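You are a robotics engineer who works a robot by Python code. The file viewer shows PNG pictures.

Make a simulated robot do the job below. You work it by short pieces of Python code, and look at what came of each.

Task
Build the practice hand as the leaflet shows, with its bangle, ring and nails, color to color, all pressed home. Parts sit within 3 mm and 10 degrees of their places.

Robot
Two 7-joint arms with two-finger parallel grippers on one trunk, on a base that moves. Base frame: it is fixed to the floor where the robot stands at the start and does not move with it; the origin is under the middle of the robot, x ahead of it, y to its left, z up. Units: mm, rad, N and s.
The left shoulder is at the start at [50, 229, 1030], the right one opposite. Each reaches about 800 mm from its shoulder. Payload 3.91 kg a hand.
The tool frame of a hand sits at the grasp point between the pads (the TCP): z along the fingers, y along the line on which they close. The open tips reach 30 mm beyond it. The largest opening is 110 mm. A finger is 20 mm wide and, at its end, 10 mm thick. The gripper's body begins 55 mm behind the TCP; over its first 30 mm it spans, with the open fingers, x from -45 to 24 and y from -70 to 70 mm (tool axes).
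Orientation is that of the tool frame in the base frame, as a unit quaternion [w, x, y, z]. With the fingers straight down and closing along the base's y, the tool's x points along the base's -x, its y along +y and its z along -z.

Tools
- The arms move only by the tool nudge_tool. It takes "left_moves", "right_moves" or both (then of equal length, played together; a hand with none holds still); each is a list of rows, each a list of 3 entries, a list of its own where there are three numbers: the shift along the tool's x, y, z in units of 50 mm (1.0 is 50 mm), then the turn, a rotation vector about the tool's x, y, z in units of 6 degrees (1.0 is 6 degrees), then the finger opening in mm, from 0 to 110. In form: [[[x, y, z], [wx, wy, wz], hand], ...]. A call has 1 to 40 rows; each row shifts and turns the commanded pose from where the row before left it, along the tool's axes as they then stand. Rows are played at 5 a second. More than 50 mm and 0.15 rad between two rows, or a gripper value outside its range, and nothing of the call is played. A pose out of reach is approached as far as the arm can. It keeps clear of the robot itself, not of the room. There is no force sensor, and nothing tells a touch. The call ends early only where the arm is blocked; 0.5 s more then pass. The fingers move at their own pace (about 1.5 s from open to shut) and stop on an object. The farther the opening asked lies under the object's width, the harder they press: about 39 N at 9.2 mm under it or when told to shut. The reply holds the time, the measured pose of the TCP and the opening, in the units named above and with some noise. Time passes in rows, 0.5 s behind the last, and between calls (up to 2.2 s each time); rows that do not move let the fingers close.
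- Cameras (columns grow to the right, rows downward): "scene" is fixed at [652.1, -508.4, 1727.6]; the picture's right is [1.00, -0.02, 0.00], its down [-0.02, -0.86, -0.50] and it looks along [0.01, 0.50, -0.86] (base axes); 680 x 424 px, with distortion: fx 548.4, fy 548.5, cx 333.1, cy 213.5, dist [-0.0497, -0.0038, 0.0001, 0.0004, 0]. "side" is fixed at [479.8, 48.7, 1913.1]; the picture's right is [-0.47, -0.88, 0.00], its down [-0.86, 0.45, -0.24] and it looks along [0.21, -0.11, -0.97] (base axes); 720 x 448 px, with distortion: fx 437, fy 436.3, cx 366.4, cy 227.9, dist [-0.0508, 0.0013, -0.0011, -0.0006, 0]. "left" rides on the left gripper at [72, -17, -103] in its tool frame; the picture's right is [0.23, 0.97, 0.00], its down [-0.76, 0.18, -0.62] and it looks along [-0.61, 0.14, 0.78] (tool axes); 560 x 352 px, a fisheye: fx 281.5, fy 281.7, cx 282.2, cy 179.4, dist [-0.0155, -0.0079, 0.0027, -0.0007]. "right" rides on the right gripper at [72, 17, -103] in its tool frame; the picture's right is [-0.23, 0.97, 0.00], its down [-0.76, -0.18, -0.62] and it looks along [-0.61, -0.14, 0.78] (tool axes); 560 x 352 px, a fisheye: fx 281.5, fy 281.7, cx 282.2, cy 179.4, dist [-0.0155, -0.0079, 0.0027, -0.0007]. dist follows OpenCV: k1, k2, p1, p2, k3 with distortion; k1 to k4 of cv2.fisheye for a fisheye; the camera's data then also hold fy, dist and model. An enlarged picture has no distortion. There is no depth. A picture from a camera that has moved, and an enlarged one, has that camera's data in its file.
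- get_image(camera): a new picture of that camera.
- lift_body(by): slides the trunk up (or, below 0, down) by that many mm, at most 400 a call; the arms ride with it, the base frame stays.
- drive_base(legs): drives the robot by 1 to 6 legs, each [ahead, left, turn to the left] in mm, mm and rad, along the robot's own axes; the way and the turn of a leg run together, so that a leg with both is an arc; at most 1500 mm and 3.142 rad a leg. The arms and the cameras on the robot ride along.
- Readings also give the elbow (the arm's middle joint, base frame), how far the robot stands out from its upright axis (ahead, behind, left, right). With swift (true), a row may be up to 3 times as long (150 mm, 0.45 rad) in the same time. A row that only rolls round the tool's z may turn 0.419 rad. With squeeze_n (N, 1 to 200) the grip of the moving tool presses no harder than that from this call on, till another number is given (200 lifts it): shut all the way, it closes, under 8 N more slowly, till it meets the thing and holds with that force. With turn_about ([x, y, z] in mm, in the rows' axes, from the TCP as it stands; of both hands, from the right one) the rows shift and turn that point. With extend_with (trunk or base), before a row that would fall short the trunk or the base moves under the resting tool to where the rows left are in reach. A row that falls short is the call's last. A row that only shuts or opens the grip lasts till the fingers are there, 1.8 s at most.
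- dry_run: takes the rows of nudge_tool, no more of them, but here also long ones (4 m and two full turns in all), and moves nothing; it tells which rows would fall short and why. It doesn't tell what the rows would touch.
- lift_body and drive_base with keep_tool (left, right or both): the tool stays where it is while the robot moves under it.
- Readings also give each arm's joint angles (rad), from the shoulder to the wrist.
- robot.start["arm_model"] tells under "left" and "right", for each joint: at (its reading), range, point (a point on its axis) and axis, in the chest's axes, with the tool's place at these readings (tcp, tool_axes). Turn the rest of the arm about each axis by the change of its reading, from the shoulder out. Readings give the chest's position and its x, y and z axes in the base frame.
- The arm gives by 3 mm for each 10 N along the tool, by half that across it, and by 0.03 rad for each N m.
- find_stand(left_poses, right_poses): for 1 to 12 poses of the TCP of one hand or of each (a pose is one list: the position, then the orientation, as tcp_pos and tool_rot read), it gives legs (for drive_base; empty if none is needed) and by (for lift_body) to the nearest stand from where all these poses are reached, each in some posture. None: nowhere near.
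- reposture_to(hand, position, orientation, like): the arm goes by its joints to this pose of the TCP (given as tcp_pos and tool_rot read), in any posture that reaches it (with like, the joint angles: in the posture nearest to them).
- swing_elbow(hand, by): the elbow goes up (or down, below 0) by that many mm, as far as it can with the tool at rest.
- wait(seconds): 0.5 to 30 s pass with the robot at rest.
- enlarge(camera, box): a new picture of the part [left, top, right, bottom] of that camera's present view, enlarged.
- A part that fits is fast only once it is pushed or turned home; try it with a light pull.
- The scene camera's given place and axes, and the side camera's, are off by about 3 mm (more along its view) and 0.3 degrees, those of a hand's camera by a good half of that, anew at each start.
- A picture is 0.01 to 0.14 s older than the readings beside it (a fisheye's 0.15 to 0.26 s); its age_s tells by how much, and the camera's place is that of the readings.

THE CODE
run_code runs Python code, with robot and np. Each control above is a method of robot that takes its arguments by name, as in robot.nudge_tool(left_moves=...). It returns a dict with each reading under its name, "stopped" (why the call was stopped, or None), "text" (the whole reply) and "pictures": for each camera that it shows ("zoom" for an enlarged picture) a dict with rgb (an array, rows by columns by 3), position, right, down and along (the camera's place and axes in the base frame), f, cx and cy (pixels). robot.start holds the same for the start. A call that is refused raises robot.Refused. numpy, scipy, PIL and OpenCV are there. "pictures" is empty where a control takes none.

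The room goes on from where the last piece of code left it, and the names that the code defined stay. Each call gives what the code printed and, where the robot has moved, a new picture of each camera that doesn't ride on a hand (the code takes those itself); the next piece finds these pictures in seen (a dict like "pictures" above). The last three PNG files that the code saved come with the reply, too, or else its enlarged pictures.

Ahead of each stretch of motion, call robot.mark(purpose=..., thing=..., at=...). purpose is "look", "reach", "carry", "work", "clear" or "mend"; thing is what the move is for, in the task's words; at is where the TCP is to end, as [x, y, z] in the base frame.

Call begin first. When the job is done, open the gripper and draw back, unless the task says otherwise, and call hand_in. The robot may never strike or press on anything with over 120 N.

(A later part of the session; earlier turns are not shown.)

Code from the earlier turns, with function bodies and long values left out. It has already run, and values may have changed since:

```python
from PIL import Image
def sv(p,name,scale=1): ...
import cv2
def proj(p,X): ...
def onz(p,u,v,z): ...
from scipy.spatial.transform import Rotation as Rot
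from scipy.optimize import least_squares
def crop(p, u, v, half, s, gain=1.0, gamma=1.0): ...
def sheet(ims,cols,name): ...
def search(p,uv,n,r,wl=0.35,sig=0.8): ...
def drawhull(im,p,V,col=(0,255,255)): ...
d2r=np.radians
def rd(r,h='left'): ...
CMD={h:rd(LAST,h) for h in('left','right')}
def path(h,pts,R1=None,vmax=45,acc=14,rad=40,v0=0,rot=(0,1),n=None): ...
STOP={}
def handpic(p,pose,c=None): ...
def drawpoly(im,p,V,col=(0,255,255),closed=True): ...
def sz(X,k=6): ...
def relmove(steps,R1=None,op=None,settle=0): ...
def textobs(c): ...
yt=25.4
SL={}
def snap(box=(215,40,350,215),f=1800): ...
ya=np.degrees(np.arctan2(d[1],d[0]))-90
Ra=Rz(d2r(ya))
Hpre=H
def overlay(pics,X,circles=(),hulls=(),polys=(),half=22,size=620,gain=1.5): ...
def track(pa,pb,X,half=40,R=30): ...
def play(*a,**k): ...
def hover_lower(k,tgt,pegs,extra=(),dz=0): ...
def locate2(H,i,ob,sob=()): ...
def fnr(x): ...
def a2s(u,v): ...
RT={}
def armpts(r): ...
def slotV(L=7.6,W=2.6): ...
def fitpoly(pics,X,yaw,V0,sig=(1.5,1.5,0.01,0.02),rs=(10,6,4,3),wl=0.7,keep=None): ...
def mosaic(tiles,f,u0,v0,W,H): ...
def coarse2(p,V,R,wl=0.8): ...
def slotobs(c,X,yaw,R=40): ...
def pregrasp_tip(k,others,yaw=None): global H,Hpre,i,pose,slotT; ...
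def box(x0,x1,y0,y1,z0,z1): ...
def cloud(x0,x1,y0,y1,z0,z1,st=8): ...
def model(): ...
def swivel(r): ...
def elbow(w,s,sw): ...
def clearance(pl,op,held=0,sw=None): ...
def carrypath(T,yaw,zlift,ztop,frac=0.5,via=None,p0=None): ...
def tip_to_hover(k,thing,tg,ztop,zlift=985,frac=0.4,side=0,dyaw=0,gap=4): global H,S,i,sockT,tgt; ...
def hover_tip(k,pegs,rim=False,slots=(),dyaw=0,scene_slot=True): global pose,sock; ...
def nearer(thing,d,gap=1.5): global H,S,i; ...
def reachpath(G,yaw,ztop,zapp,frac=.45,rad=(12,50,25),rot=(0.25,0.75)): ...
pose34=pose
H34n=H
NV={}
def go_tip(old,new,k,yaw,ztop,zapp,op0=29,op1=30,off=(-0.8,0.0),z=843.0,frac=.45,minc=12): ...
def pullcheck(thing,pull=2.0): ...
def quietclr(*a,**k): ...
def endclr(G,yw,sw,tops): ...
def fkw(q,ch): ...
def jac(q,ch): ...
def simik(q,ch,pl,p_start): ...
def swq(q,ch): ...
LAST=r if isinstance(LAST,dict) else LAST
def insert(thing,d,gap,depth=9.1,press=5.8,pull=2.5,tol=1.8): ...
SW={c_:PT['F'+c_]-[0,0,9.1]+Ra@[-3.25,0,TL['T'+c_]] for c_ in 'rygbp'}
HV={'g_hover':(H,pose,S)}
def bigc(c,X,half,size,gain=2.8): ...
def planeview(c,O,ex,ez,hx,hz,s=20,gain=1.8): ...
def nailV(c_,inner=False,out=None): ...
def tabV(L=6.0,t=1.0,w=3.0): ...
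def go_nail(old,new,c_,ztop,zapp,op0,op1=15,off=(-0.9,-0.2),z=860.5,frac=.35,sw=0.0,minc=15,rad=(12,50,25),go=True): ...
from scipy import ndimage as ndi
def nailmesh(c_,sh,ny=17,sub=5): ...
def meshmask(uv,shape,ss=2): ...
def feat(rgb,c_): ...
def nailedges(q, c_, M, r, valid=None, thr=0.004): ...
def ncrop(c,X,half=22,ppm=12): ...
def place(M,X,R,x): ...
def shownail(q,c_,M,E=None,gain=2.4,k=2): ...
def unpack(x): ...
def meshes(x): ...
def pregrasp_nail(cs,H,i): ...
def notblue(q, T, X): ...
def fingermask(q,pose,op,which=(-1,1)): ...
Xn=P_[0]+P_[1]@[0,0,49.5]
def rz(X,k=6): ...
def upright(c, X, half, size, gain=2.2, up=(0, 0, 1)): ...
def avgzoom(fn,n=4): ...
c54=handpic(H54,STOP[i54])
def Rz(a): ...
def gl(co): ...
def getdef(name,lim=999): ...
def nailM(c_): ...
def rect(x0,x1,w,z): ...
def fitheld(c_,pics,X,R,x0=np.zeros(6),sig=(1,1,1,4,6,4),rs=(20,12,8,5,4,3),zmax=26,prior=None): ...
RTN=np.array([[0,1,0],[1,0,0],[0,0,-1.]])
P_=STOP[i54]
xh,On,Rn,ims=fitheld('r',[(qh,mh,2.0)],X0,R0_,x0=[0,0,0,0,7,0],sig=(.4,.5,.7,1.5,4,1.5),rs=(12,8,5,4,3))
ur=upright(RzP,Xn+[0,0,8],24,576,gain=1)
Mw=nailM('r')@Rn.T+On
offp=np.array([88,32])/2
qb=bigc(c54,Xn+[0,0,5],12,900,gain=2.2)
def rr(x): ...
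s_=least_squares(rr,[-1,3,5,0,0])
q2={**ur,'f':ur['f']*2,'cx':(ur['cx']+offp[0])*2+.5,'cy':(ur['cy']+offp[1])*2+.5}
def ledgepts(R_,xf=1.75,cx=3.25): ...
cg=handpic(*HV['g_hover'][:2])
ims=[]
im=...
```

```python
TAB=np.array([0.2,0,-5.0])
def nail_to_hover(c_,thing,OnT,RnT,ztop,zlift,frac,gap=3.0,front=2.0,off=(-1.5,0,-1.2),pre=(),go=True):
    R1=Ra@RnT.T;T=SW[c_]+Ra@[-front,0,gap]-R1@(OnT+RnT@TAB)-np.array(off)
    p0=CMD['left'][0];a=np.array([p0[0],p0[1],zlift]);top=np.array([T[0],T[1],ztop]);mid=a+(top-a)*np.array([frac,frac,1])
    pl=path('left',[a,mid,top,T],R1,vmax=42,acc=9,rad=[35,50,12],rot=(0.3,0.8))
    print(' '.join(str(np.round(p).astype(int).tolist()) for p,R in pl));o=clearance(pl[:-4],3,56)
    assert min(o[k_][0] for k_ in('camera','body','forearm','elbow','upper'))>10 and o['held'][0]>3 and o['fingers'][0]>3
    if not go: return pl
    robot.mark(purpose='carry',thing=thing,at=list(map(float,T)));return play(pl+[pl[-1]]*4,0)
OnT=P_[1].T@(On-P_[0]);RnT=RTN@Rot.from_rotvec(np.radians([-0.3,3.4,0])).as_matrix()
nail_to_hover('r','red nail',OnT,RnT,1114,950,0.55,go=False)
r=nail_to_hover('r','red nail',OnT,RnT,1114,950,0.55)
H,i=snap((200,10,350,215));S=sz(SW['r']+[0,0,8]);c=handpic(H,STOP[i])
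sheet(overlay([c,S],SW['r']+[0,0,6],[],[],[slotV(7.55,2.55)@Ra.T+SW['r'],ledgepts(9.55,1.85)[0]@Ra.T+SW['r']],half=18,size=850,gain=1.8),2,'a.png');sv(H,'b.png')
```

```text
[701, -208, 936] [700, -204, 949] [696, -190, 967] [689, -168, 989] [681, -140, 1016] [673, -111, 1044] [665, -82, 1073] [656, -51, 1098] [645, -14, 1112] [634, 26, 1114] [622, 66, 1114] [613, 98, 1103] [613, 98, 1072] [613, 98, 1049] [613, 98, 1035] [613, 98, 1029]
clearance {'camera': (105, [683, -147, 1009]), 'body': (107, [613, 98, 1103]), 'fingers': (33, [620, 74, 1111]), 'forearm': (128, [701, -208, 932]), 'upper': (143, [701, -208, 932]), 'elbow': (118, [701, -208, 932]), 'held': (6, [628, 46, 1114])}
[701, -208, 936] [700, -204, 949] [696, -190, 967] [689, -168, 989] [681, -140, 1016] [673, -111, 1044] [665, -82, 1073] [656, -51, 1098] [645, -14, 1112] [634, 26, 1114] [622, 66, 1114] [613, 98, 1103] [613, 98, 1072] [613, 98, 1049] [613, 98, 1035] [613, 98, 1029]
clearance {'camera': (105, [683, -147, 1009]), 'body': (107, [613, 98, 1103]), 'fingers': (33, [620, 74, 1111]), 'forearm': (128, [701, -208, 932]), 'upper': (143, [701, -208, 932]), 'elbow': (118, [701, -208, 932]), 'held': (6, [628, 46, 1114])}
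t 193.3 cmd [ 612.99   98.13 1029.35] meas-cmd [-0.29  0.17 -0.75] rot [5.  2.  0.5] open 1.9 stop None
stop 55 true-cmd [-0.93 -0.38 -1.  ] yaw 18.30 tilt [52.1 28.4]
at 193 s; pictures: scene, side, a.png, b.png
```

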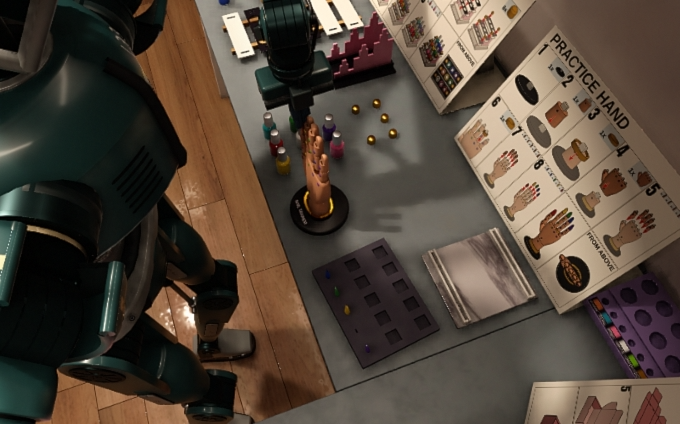

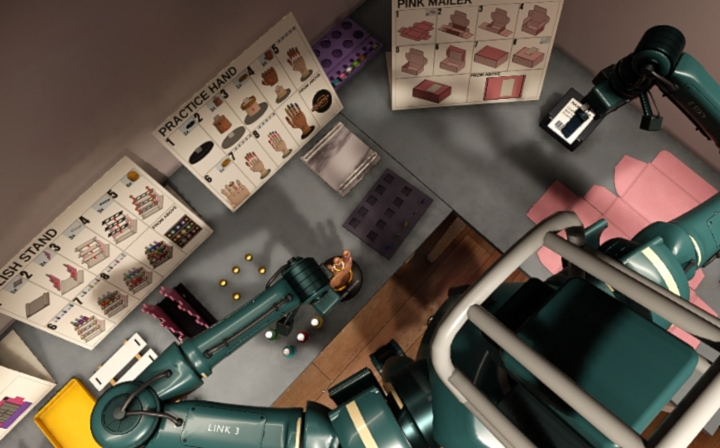

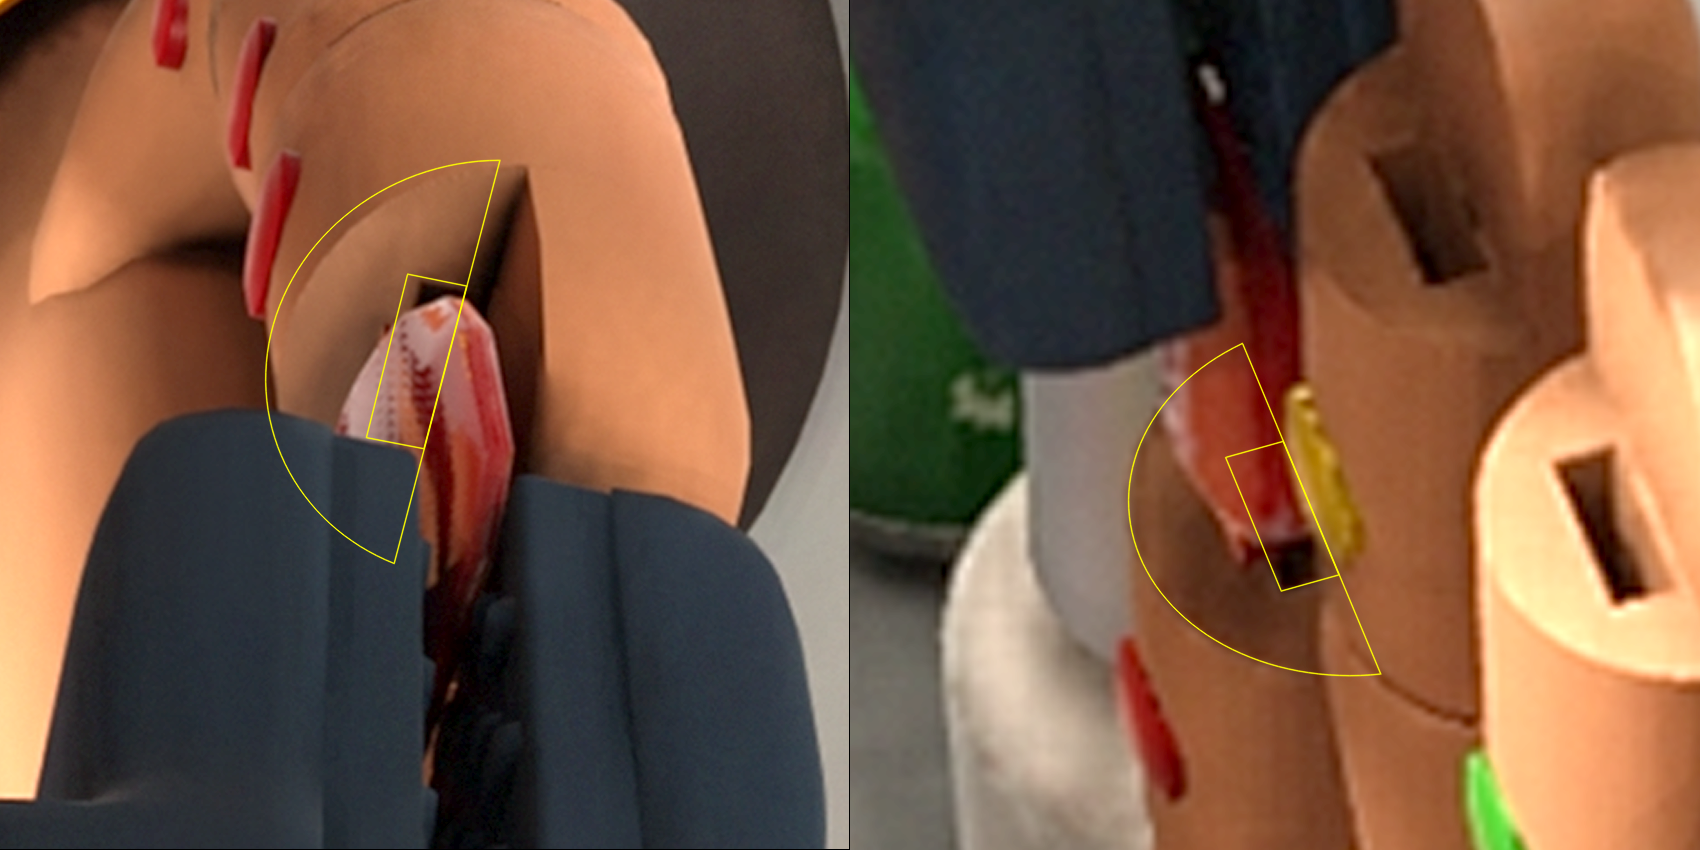

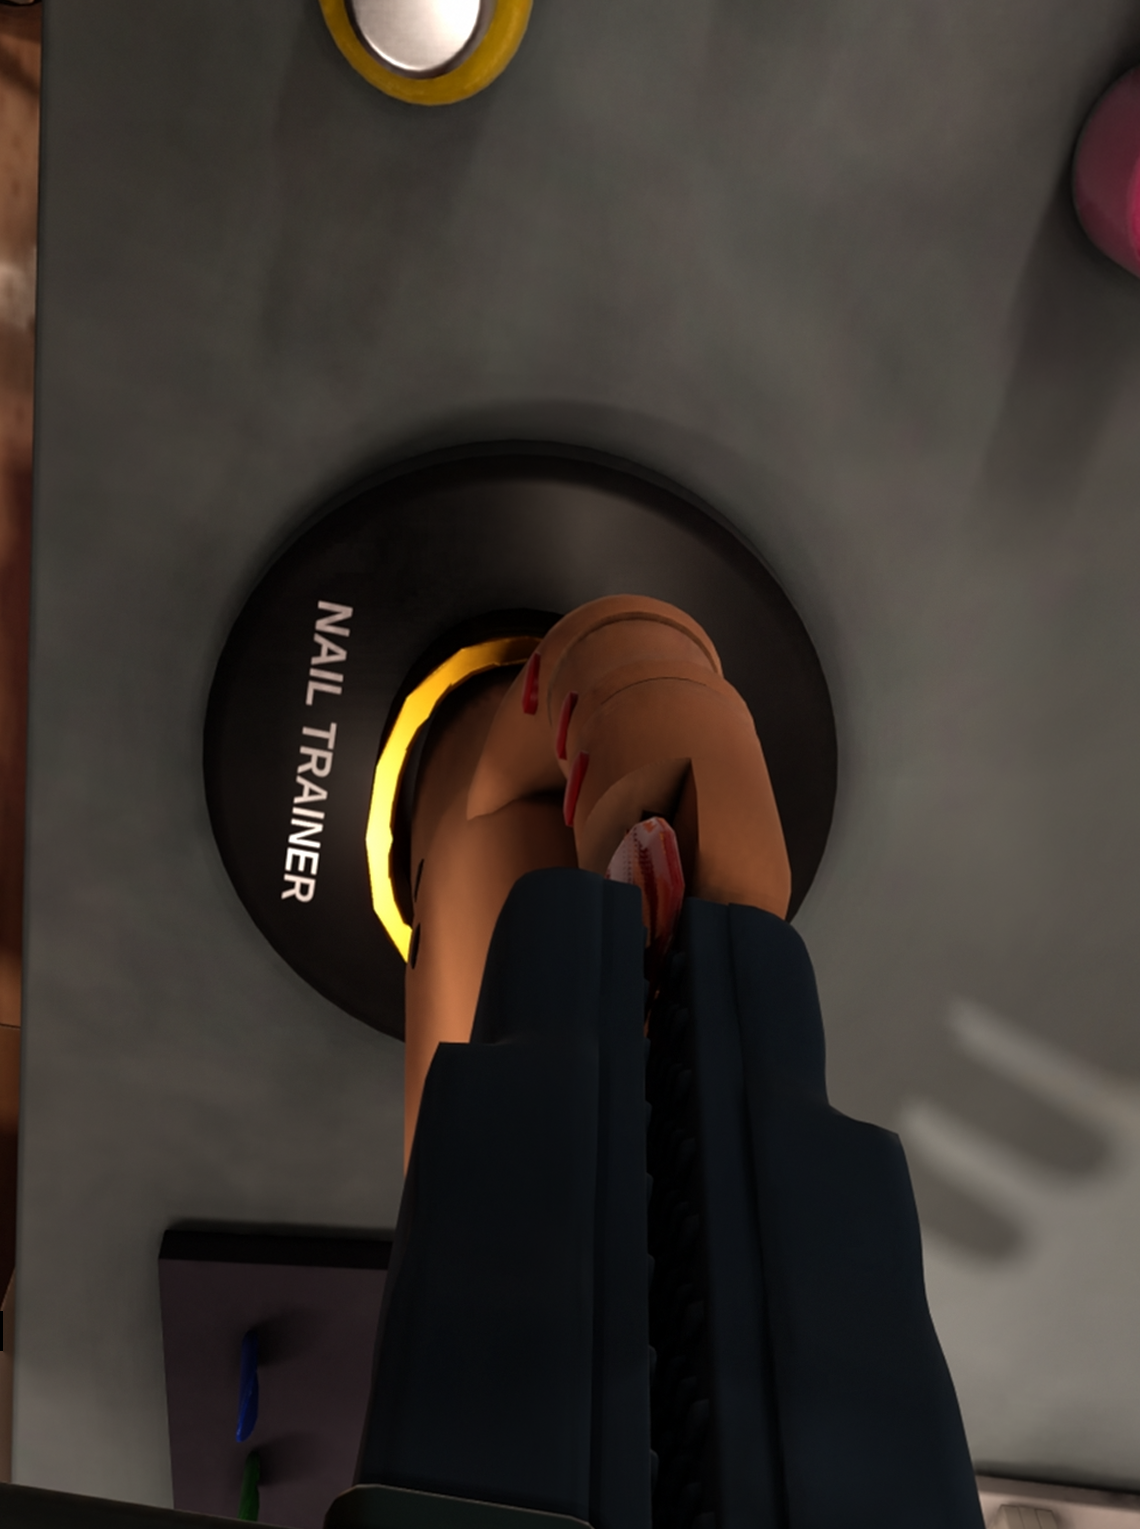

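```python
LR={'r':(9.55,1.85),'y':(8.5,1.75),'g':(8.6,1.75),'b':(8.09,1.75),'p':(7.47,1.75)}
def fitledge(c,c_,X,mask=None,rs=(14,8,5,3),ymin=1.0,show=True):
    R_,xf=LR[c_];arc,tg,ln,tl,yc=ledgepts(R_,xf);k=arc[:,1]>ymin;k2=ln[:,1]>max(ymin,4.2)
    xs=np.linspace(-1.0,0.6,8);ys=np.linspace(ymin,3.5,8)
    P=np.vstack([arc[k],ln[k2],np.c_[xs,np.full(8,3.775),0*xs],np.c_[np.full(8,-1.275),ys,0*ys]]);Tg=np.vstack([tg[k],tl[k2],np.tile([1.,0,0],(8,1)),np.tile([0,1.,0],(8,1))])
    W=np.concatenate([np.ones(k.sum()),np.full(k2.sum(),.4),np.full(16,1.2)]);x=np.zeros(2);Wp=lambda x,P:X+(P+[x[0],x[1],0])@Ra.T
    uv=proj(c,Wp(x,P));t=proj(c,Wp(x,P+Tg*.1))-uv;n=np.c_[t[:,1],-t[:,0]];n/=np.linalg.norm(n,axis=1)[:,None]
    def vis(uv): return np.ones(len(uv),bool) if mask is None else mask[np.round(uv[:,1]).astype(int),np.round(uv[:,0]).astype(int)]==0
    F=feat(c,0.9);smp=lambda pts:np.stack([ndi.map_coordinates(F[...,j],[pts[...,1],pts[...,0]],order=1,mode='nearest') for j in range(3)],-1);best=(-1,None)
    for dx in np.arange(-2,2.01,.1):
        for dy in np.arange(-2,2.01,.1):
            uv=proj(c,Wp([dx,dy],P));ok=vis(uv);e=np.sqrt(np.clip(np.linalg.norm(smp(uv+2*n)-smp(uv-2*n),axis=1),0,.3));sc=(e*W*ok).sum()/(W*ok).sum()-0.004*(dx*dx+dy*dy)
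            if sc>best[0]: best=(sc,np.array([dx,dy]))
    x=best[1]
    for r_ in(4,3):
        uv=proj(c,Wp(x,P));e,g=search(c,uv,n,r_,0.9);ok=vis(uv)&vis(e);w=W*ok*np.clip(g/np.percentile(g[ok],60),0,1)
        x=least_squares(lambda x:w*((proj(c,Wp(x,P))-e)*n).sum(1),x,loss='soft_l1',f_scale=1.0).x
    return X+Ra@[x[0],x[1],0]
def nail_offset(c_,H,i,OnT,RnT,S=None,nb=(),refit=True,gain=1.8):
    c=handpic(H,STOP[i]);ob=[(X,uv,0.8) for X,uv,_ in textobs(c)]
    for k_ in nb: X2,y,im=slotobs(c,SW[k_],ya,30);ob.append((SW[k_],proj(c,X2),1.5))
    ps=locate2(H,i,ob) if ob else STOP[i];c=handpic(H,ps)
    def masks(c,ps):
        M=nailM(c_)@(ps[1]@RnT).T+ps[0]+ps[1]@OnT;m=meshmask(proj(c,M.reshape(-1,3)).reshape(*M.shape[:3],2),c['rgb'].shape[:2],1)|fingermask(c,ps,2.0)
        return cv2.dilate(m,np.ones((9,9)))
    X2=fitledge(c,c_,SW[c_],masks(c,ps));print('ledge',np.round(Ra.T@(X2-SW[c_]),2));ob.append((SW[c_],proj(c,X2),1.0));ps=locate2(H,i,ob);c=handpic(H,ps);Xs=onz(c,*ob[-1][1],SW[c_][2])
    On=ps[0]+ps[1]@OnT;Rn=ps[1]@RnT
    if refit:
        q=ncrop(c,On+[0,0,12],18);m=cv2.dilate(fingermask(q,ps,2.0,(-1,)),np.ones((5,5)))
        _,On,Rn,ims=fitheld(c_,[(q,m,2.0)],On,Rn,sig=(.25,.3,.3,.8,1.5,.8),rs=(5,4,3))
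    d=Ra.T@(Xs-(On+Rn@TAB));print('to go (X,Y,z)',np.round(d,2),'lean',np.round(np.degrees(Rot.from_matrix(Ra.T@Rn).as_rotvec()),1),'true-cmd',np.round(Ra.T@(ps[0]-CMD['left'][0]),2))
    out=[]
    for p in[c]+([S] if S is not None else []):
        sc=p['f']/np.linalg.norm(np.array(p['position'])-Xs);q=crop(p,*proj(p,Xs+[0,0,2]),13*sc,425/(13*sc),gain=gain,gamma=.75);im=q['rgb'].copy()
        arc,_,ln,_,yc=ledgepts(*LR[c_]);drawpoly(im,q,slotV(7.55,2.55)@Ra.T+Xs,(255,255,0));drawpoly(im,q,np.vstack([[LR[c_][1],yc,0],arc,[LR[c_][1],-yc,0]])@Ra.T+Xs,(255,255,0))
        drawpoly(im,q,rect(-.65,1.1,3.27,-4.6)@Rn.T+On,(0,255,0));M=nailM(c_)@Rn.T+On
        cs,_=cv2.findContours(meshmask(proj(q,M.reshape(-1,3)).reshape(*M.shape[:3],2),im.shape[:2],1),cv2.RETR_EXTERNAL,cv2.CHAIN_APPROX_NONE);cv2.drawContours(im,cs,-1,(0,255,255),1);out.append(im)
    sheet(out,2,'a.png');return d,ps,On,Rn
d,pose,On,Rn=nail_offset('r',H,i,OnT,RnT,S)
```

```text
hand fix [-0.15 -0.14 -0.01 -0.29  0.46 -0.21] res [ 0.   0.3 -0.1 -0.3]
ledge [ 0.36 -0.32  0.  ]
hand fix [-0.57 -0.01 -0.27 -1.19 -1.24  0.69] res [ 0.2  0.4 -0.1 -0.1 -0.3 -0.3]
pose [ 0.02  0.23 -0.06 -0.03 -0.31 -0.35] sd [0.13 0.22 0.31 0.71 0.33 0.84] n [32]
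to go (X,Y,z) [ 2.01 -0.09 -2.88] lean [ 0.2 -0.3 -0.2] true-cmd [-1.56  0.1  -1.27]
at 193 s; pictures: a.png
```

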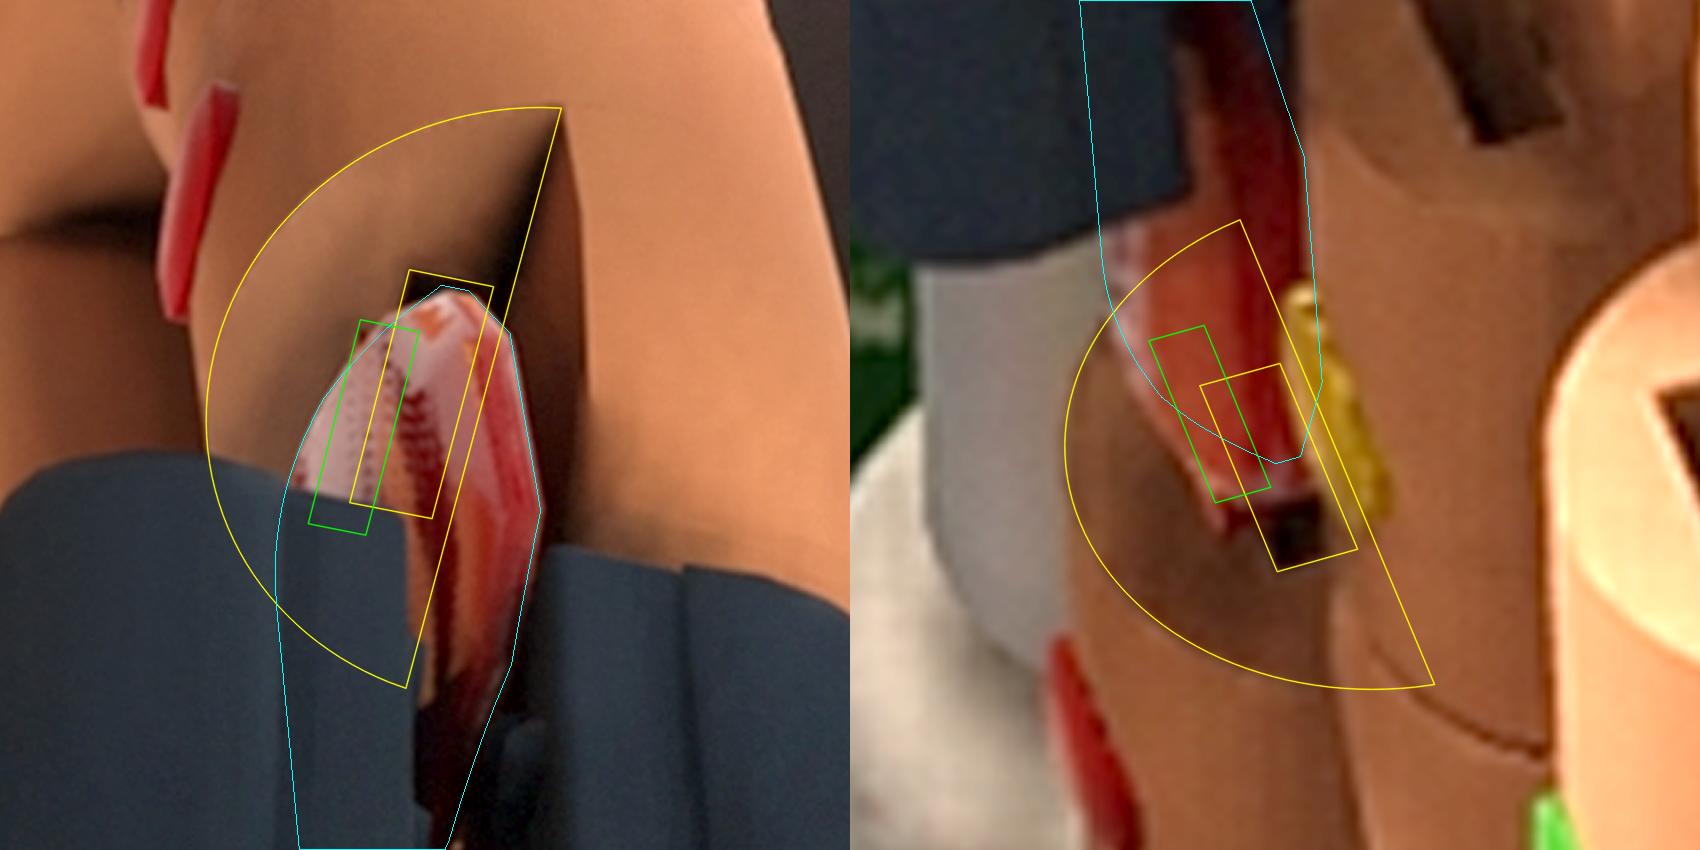

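```python
OnT=pose[1].T@(On+Ra@[0.2,-0.57,-1.24]-pose[0]);RnT=pose[1].T@Rn;print(OnT)
st=Ra@[1.7,0.42,-0.4];robot.mark(purpose='carry',thing='red nail',at=list(map(float,CMD['left'][0]+st)))
r=relmove([st*.6,st],settle=3)
H,i=snap((200,10,350,215));S=sz(SW['r']+[0,0,8]);d,pose,On,Rn=nail_offset('r',H,i,OnT,RnT,S)
```

```text
[-0.174 -0.603 51.214]
t 194.4 cmd [ 614.47   99.06 1028.95] meas-cmd [-0.47 -0.86 -0.85] rot [3.7 0.4 3.3] open 2.0 stop None
stop 56 true-cmd [-1.02 -0.83 -1.22] yaw 18.40 tilt [54.1 27.6]
hand fix [-0.31 -0.04 -0.02 -0.06  0.9  -0.41] res [ 0.1  0.1 -0.2 -0.1]
ledge [0. 0. 0.]
hand fix [-0.31 -0.04 -0.02 -0.06  0.9  -0.41] res [ 0.1  0.1 -0.2 -0.1 -0.   0. ]
pose [-0.03  0.5  -0.1  -0.11  0.26 -0.04] sd [0.12 0.24 0.36 0.75 0.32 0.68] n [33]
to go (X,Y,z) [ 0.21  0.12 -1.16] lean [ 0.1 -0.  -0.2] true-cmd [-1.54 -0.41 -1.24]
at 194 s; pictures: scene, side, a.png
```

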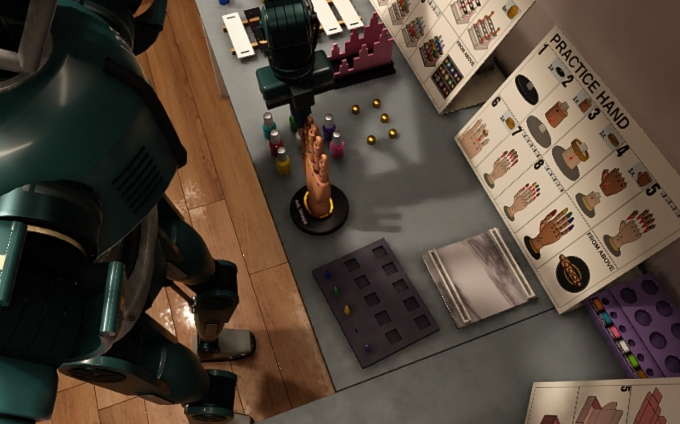

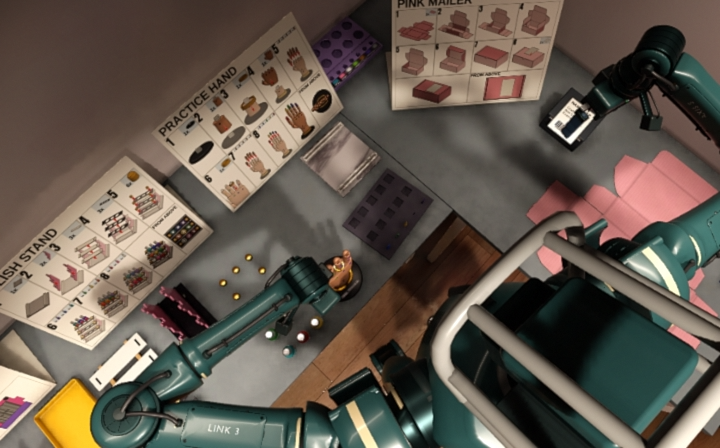

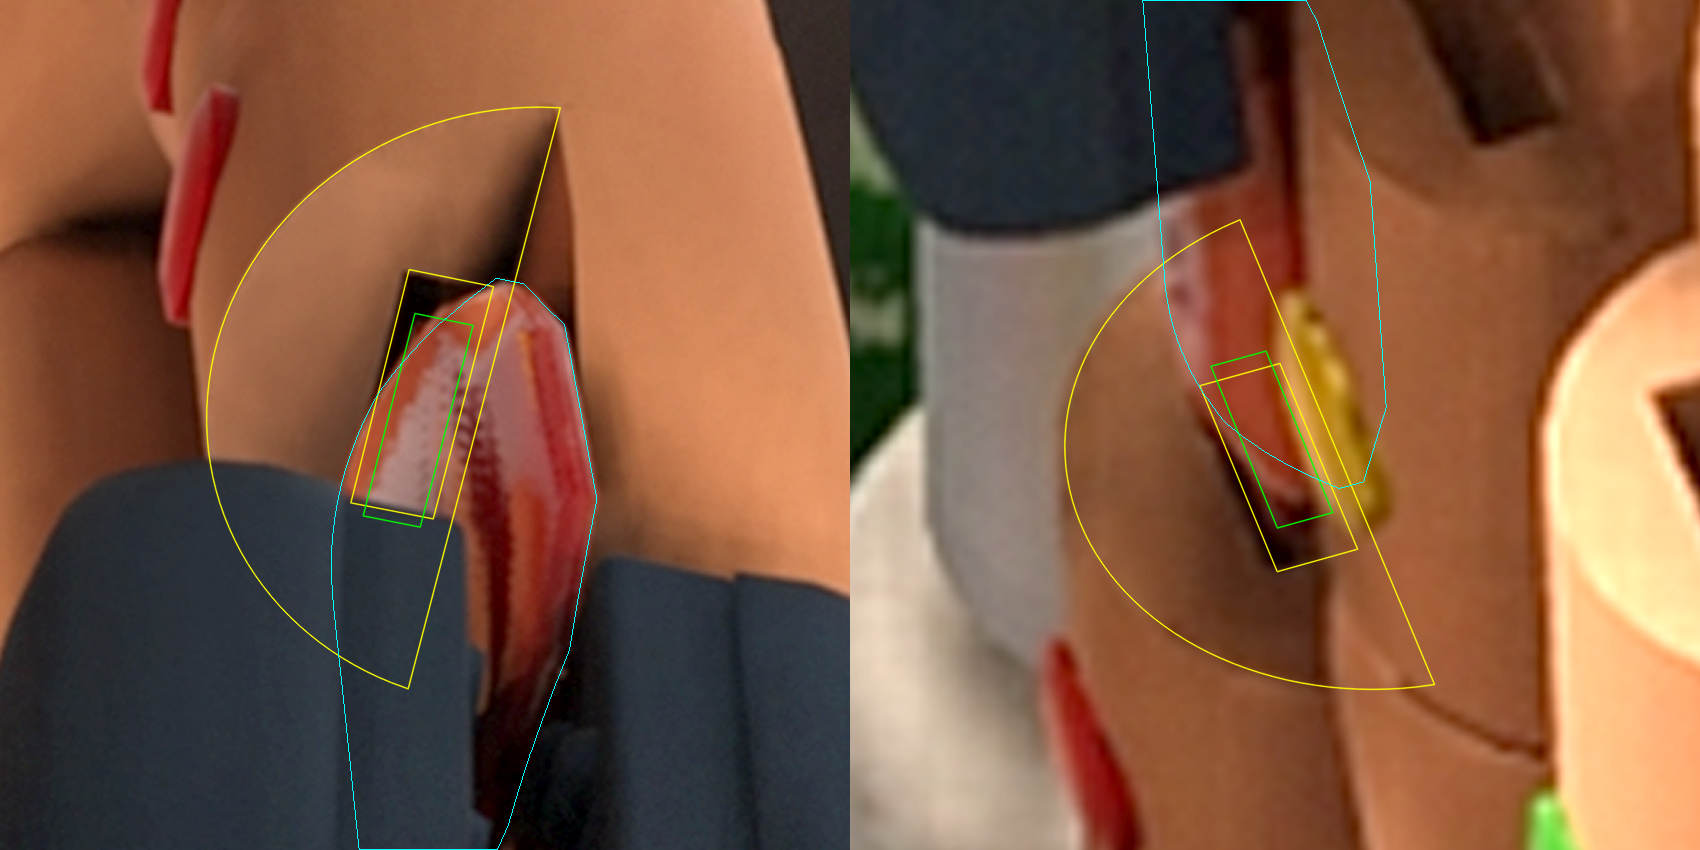

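```python
z0=rd(LAST)[0][2];seat=z0-1.1-5.0;dd=Ra@[0.15,0.3,0]
robot.mark(purpose='carry',thing='red nail',at=[float(CMD['left'][0][0]+dd[0]),float(CMD['left'][0][1]+dd[1]),float(seat)])
r=relmove([dd+[0,0,-z] for z in(1.0,2.8,4.6)],settle=1);print('down',z0-rd(r)[0][2])
OnT=pose[1].T@(On-pose[0]);RnT=pose[1].T@Rn
H,i=snap((200,10,350,215));S=sz(SW['r']+[0,0,8]);d,pose,On,Rn=nail_offset('r',H,i,OnT,RnT,S)
```

```text
t 195.3 cmd [ 614.52   99.4  1024.35] meas-cmd [-2.02 -2.4   0.35] rot [4.9 2.  3.3] open 2.0 stop None
down 3.3999999999998636
stop 57 true-cmd [-1.45 -1.56  0.65] yaw 18.36 tilt [53.4 28.6]
hand fix [ 0.15  0.2  -0.02  0.51 -0.44  0.  ] res [ 0.2 -0.2 -0.1  0.2]
ledge [-0.25 -0.19  0.  ]
hand fix [ 0.35  0.5   0.02 -0.66  0.45 -0.26] res [-0.  -0.1 -0.2  0.2  0.3 -0.1]
pose [ 0.    0.04 -0.03 -0.26  0.35  0.08] sd [0.12 0.2  0.28 0.74 0.32 0.67] n [33]
to go (X,Y,z) [0.03 0.09 1.56] lean [-0.1  0.3 -0.2] true-cmd [-1.38 -0.65  0.66]
at 195 s; pictures: scene, side, a.png
```

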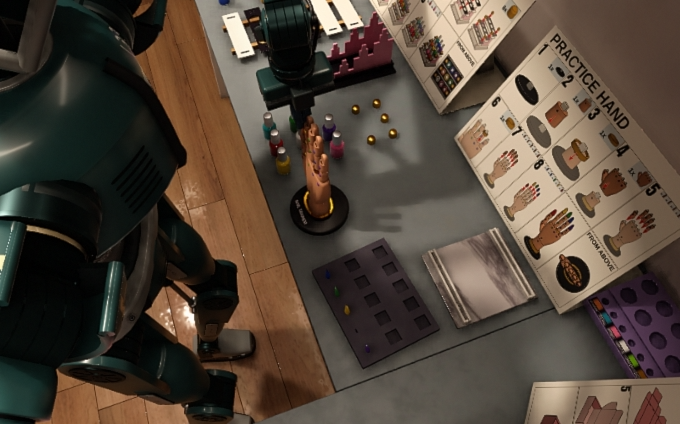

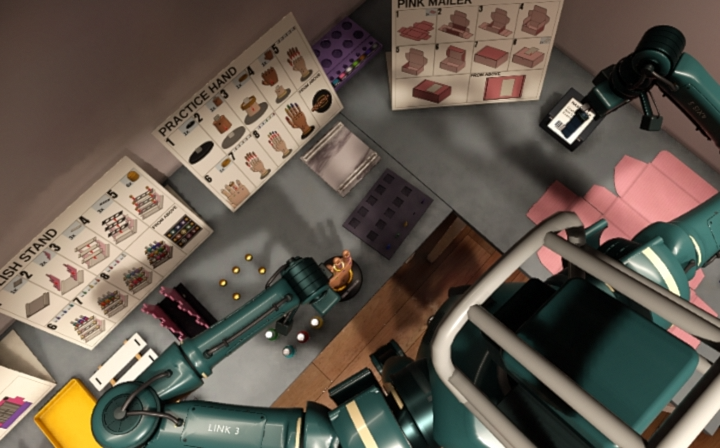

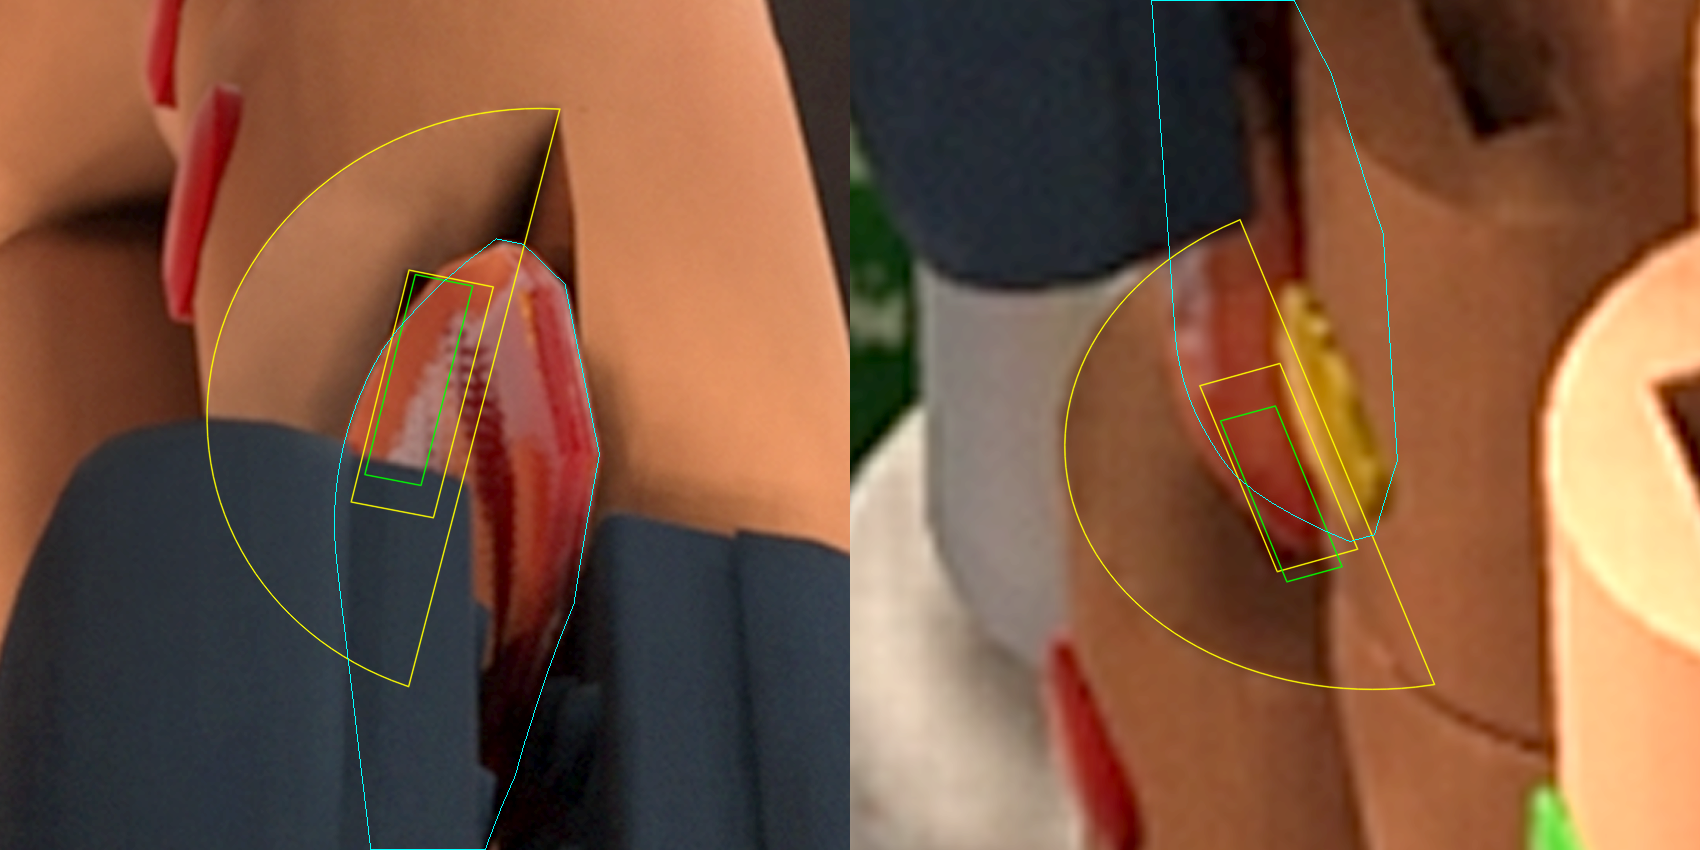

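```python
robot.mark(purpose='work',thing='press home: red nail',at=[float(CMD['left'][0][0]),float(CMD['left'][0][1]),1021.7])
z1=rd(LAST)[0][2];r=relmove([[0,0,-z] for z in(2.1,4.2,6.3,8.4)],settle=1);print('down',z1-rd(r)[0][2])
OnT=pose[1].T@(On-pose[0]);RnT=pose[1].T@Rn
H,i=snap((200,10,350,215));S=sz(SW['r']+[0,0,8]);d,pose,On,Rn=nail_offset('r',H,i,OnT,RnT,S)
```

```text
t 196.4 cmd [ 614.52   99.4  1015.95] meas-cmd [-1.22  0.    5.25] rot [ 4.2 -2.4  3.2] open 2.0 stop None
down 3.5
stop 58 true-cmd [-1.31 -0.04  4.87] yaw 18.36 tilt [57.1 27.5]
hand fix [-0.34 -0.21  0.02 -0.58  0.96 -0.41] res [ 0.1  0.1 -0.2 -0.1]
ledge [0.01 0.63 0.  ]
hand fix [-0.22 -0.82  0.25  2.23  1.39 -0.94] res [ 0.1 -0.3 -0.1 -0.3 -0.1  0.5]
pose [ 0.01  0.04 -0.02 -0.15 -0.2   0.02] sd [0.11 0.19 0.28 0.68 0.29 0.66] n [34]
to go (X,Y,z) [ 0.13 -0.18  5.52] lean [-0.2 -0.1 -0.2] true-cmd [-1.72 -0.33  5.12]
at 196 s; pictures: scene, side, a.png
```

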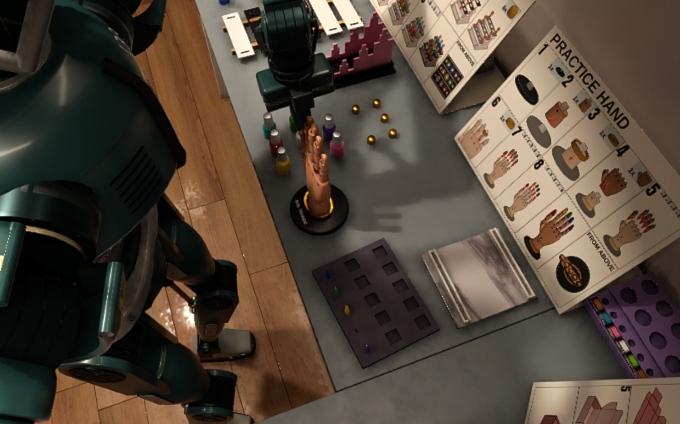

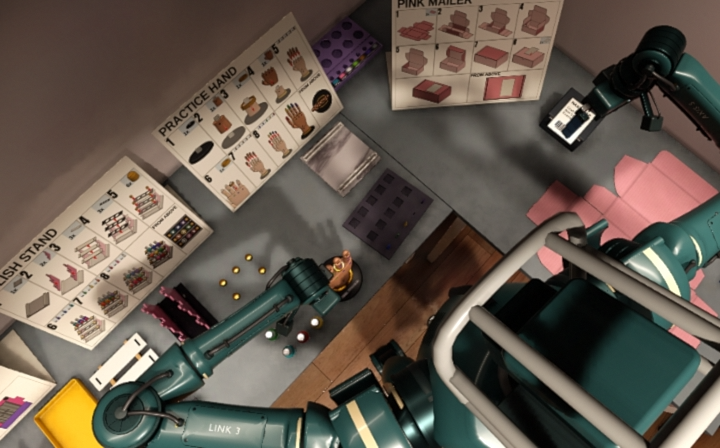

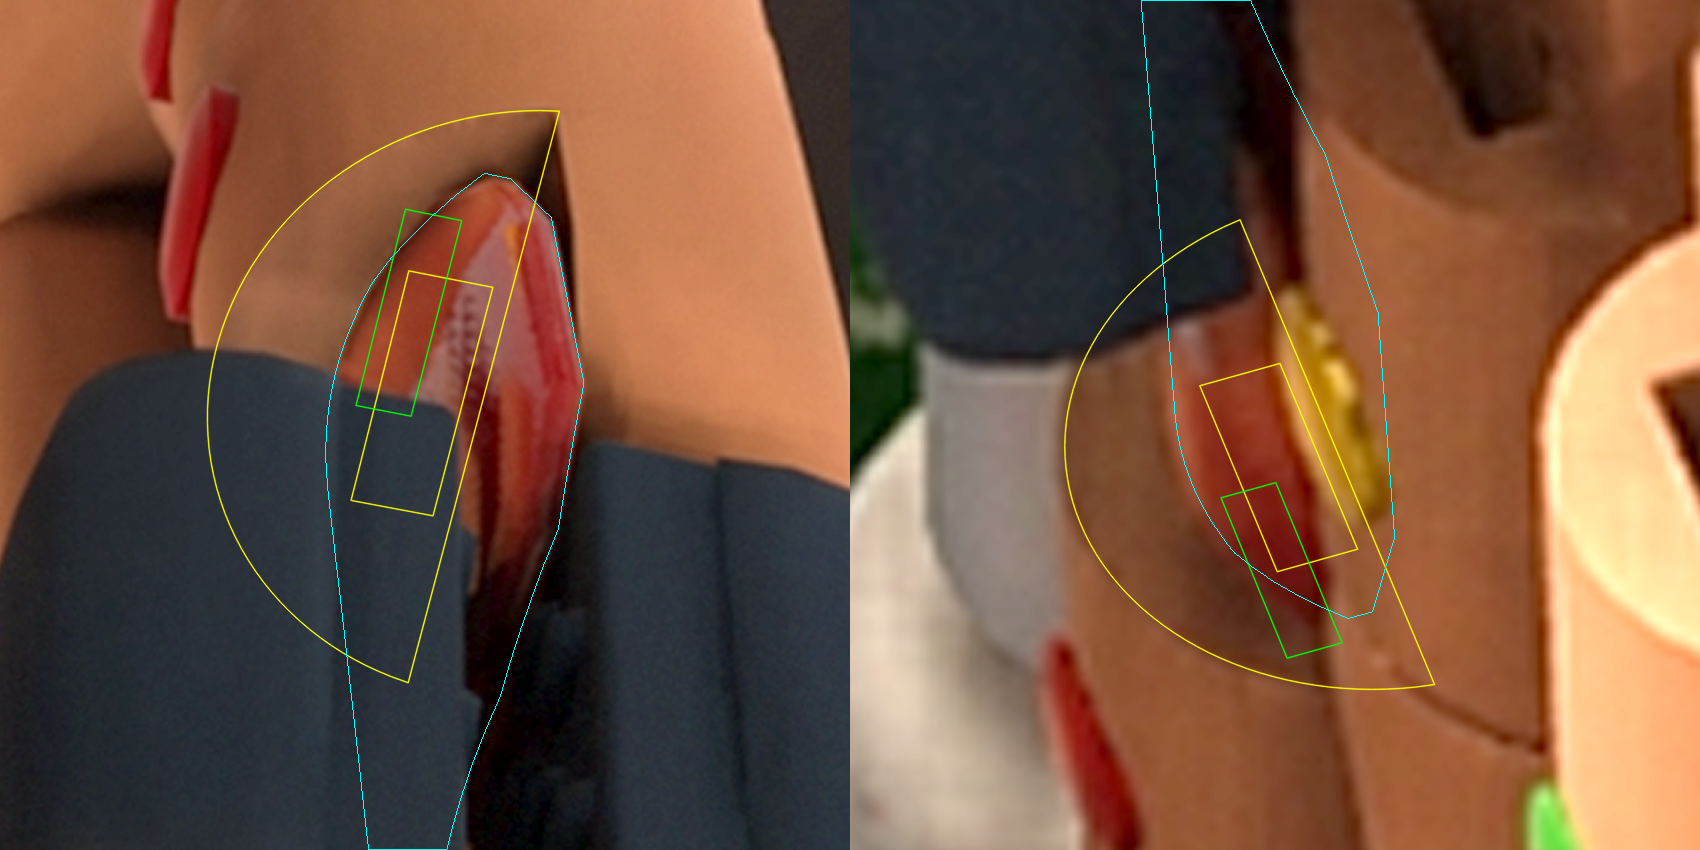

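```python
g=pullcheck('red nail',2.6)
OnT=pose[1].T@(On-pose[0]);RnT=pose[1].T@Rn
H,i=snap((200,10,350,215));S=sz(SW['r']+[0,0,8]);d,pose,On,Rn=nail_offset('r',H,i,OnT,RnT,S)
```

```text
t 197.3 cmd [ 614.52   99.4  1023.8 ] meas-cmd [-1.82  0.1  -1.9 ] rot [3.2 3.1 4.9] open 2.0 stop None
pulled: gave 0.70
stop 59 true-cmd [-0.79 -0.78 -1.95] yaw 18.50 tilt [51.2 26. ]
hand fix [-0.35  0.44 -0.18  1.52  0.96 -0.72] res [ 0.3  0.2 -0.3 -0.4]
ledge [0.34 0.19 0.  ]
hand fix [-0.64  0.09 -0.25  2.82 -0.3  -0.3 ] res [ 0.5  0.  -0.2 -0.4 -0.3  0.1]
pose [ 0.    0.03 -0.02 -0.13 -0.1  -0.02] sd [0.11 0.18 0.28 0.67 0.31 0.66] n [32]
to go (X,Y,z) [ 0.21 -0.34  5.01] lean [-0.3  0.1 -0. ] true-cmd [-1.58 -0.21 -2.19]
at 197 s; pictures: scene, side, a.png
```

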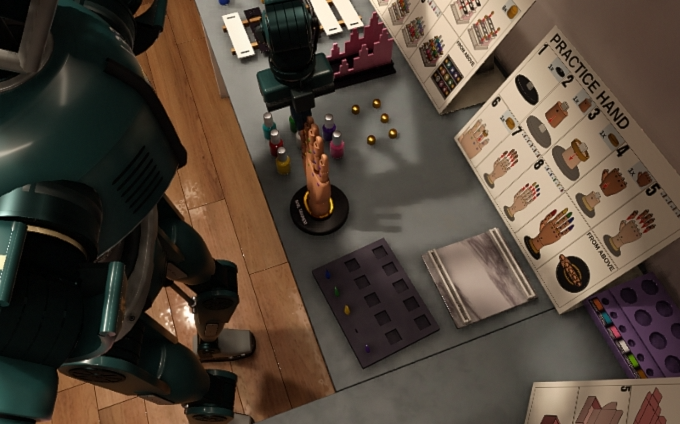

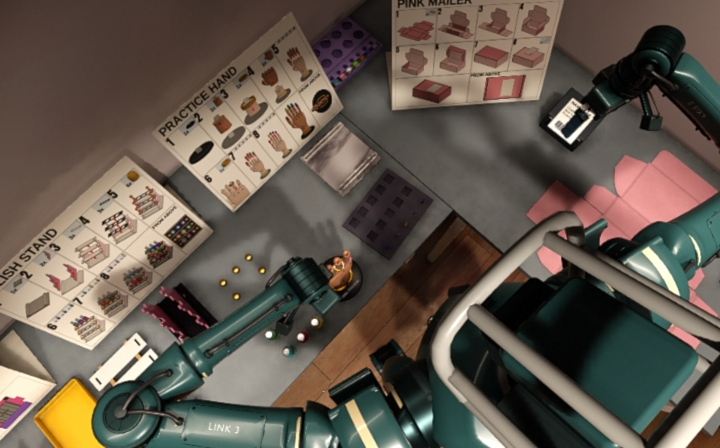

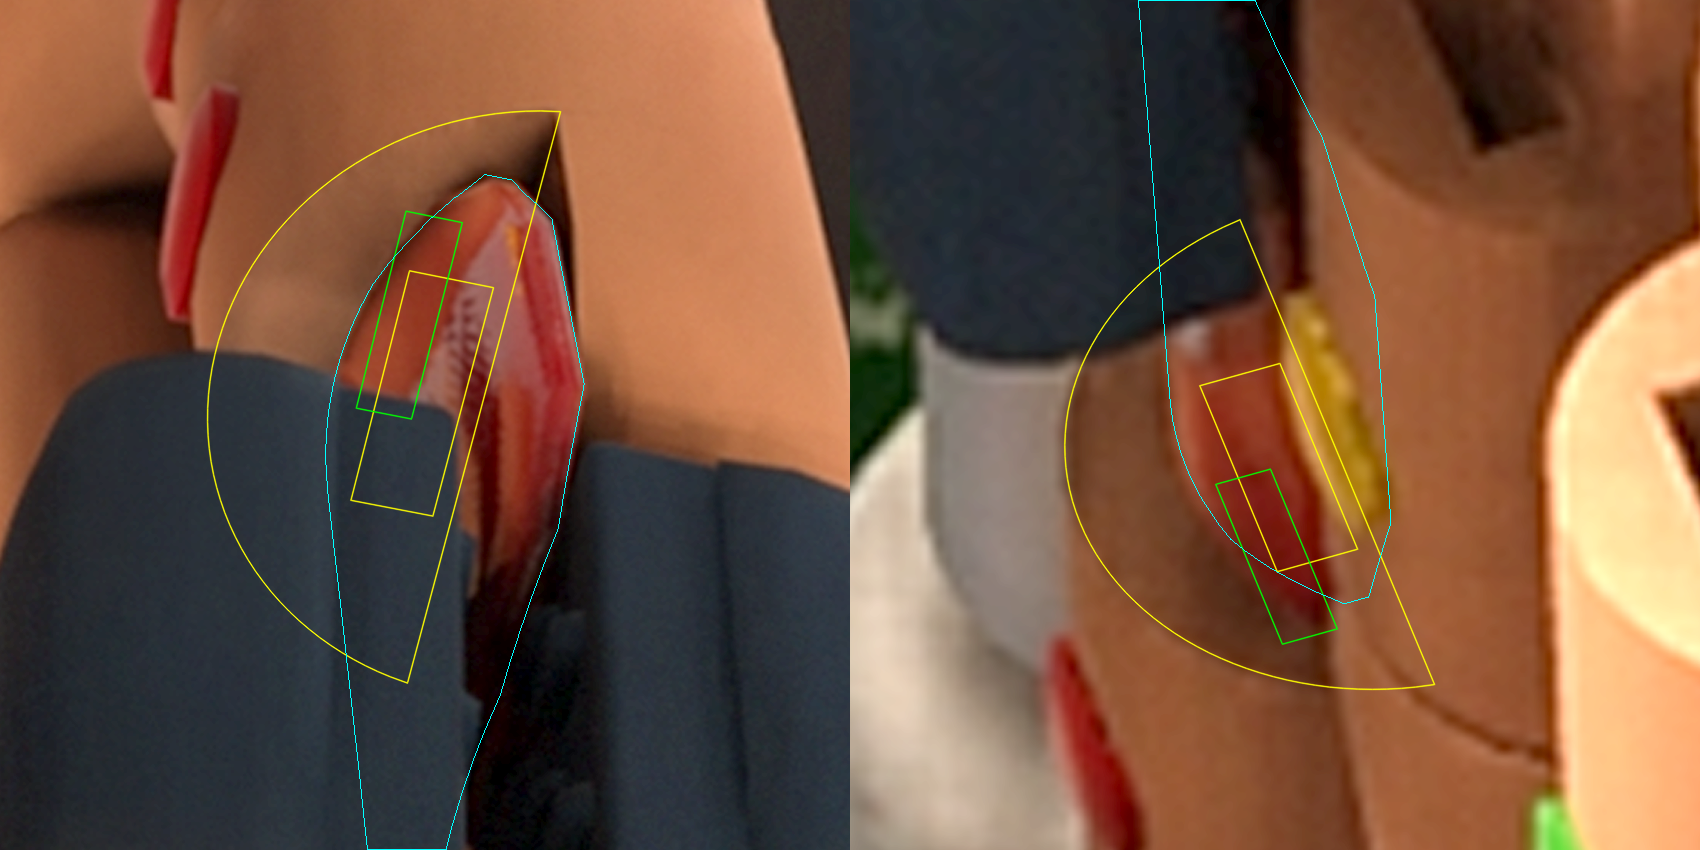

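```python
Hp=H;Sp=S;z1=rd(LAST)[0][2]
r=relmove([[0,0,1.2]],settle=1);print('gave',rd(r)[0][2]-z1)
H,i=snap((200,10,350,215));S=sz(SW['r']+[0,0,8])
ca,cb=handpic(Hp,pose),handpic(H,pose)
print('tip corner moved px',track(ca,cb,SW['r']+Ra@[1.85,9.4,0],25,15),'nail moved px',track(ca,cb,On+Rn@[0,7,4],20,15))
sheet(overlay([ca,cb],SW['r']+[0,0,2],half=13,size=700,gain=1.8),2,'a.png')
```

```text
t 197.9 cmd [ 614.52   99.4  1025.  ] meas-cmd [-1.82  0.4  -2.7 ] rot [3.2 3.1 4.9] open 2.0 stop None
gave 0.39999999999997726
stop 60 true-cmd [-0.77 -0.44 -2.76] yaw 18.51 tilt [51.5 25.7]
tip corner moved px (array([-4.804,  0.179]), np.float32(0.99581295)) nail moved px (array([-3.412,  0.104]), np.float32(0.9763752))
at 198 s; pictures: scene, side, a.png
```

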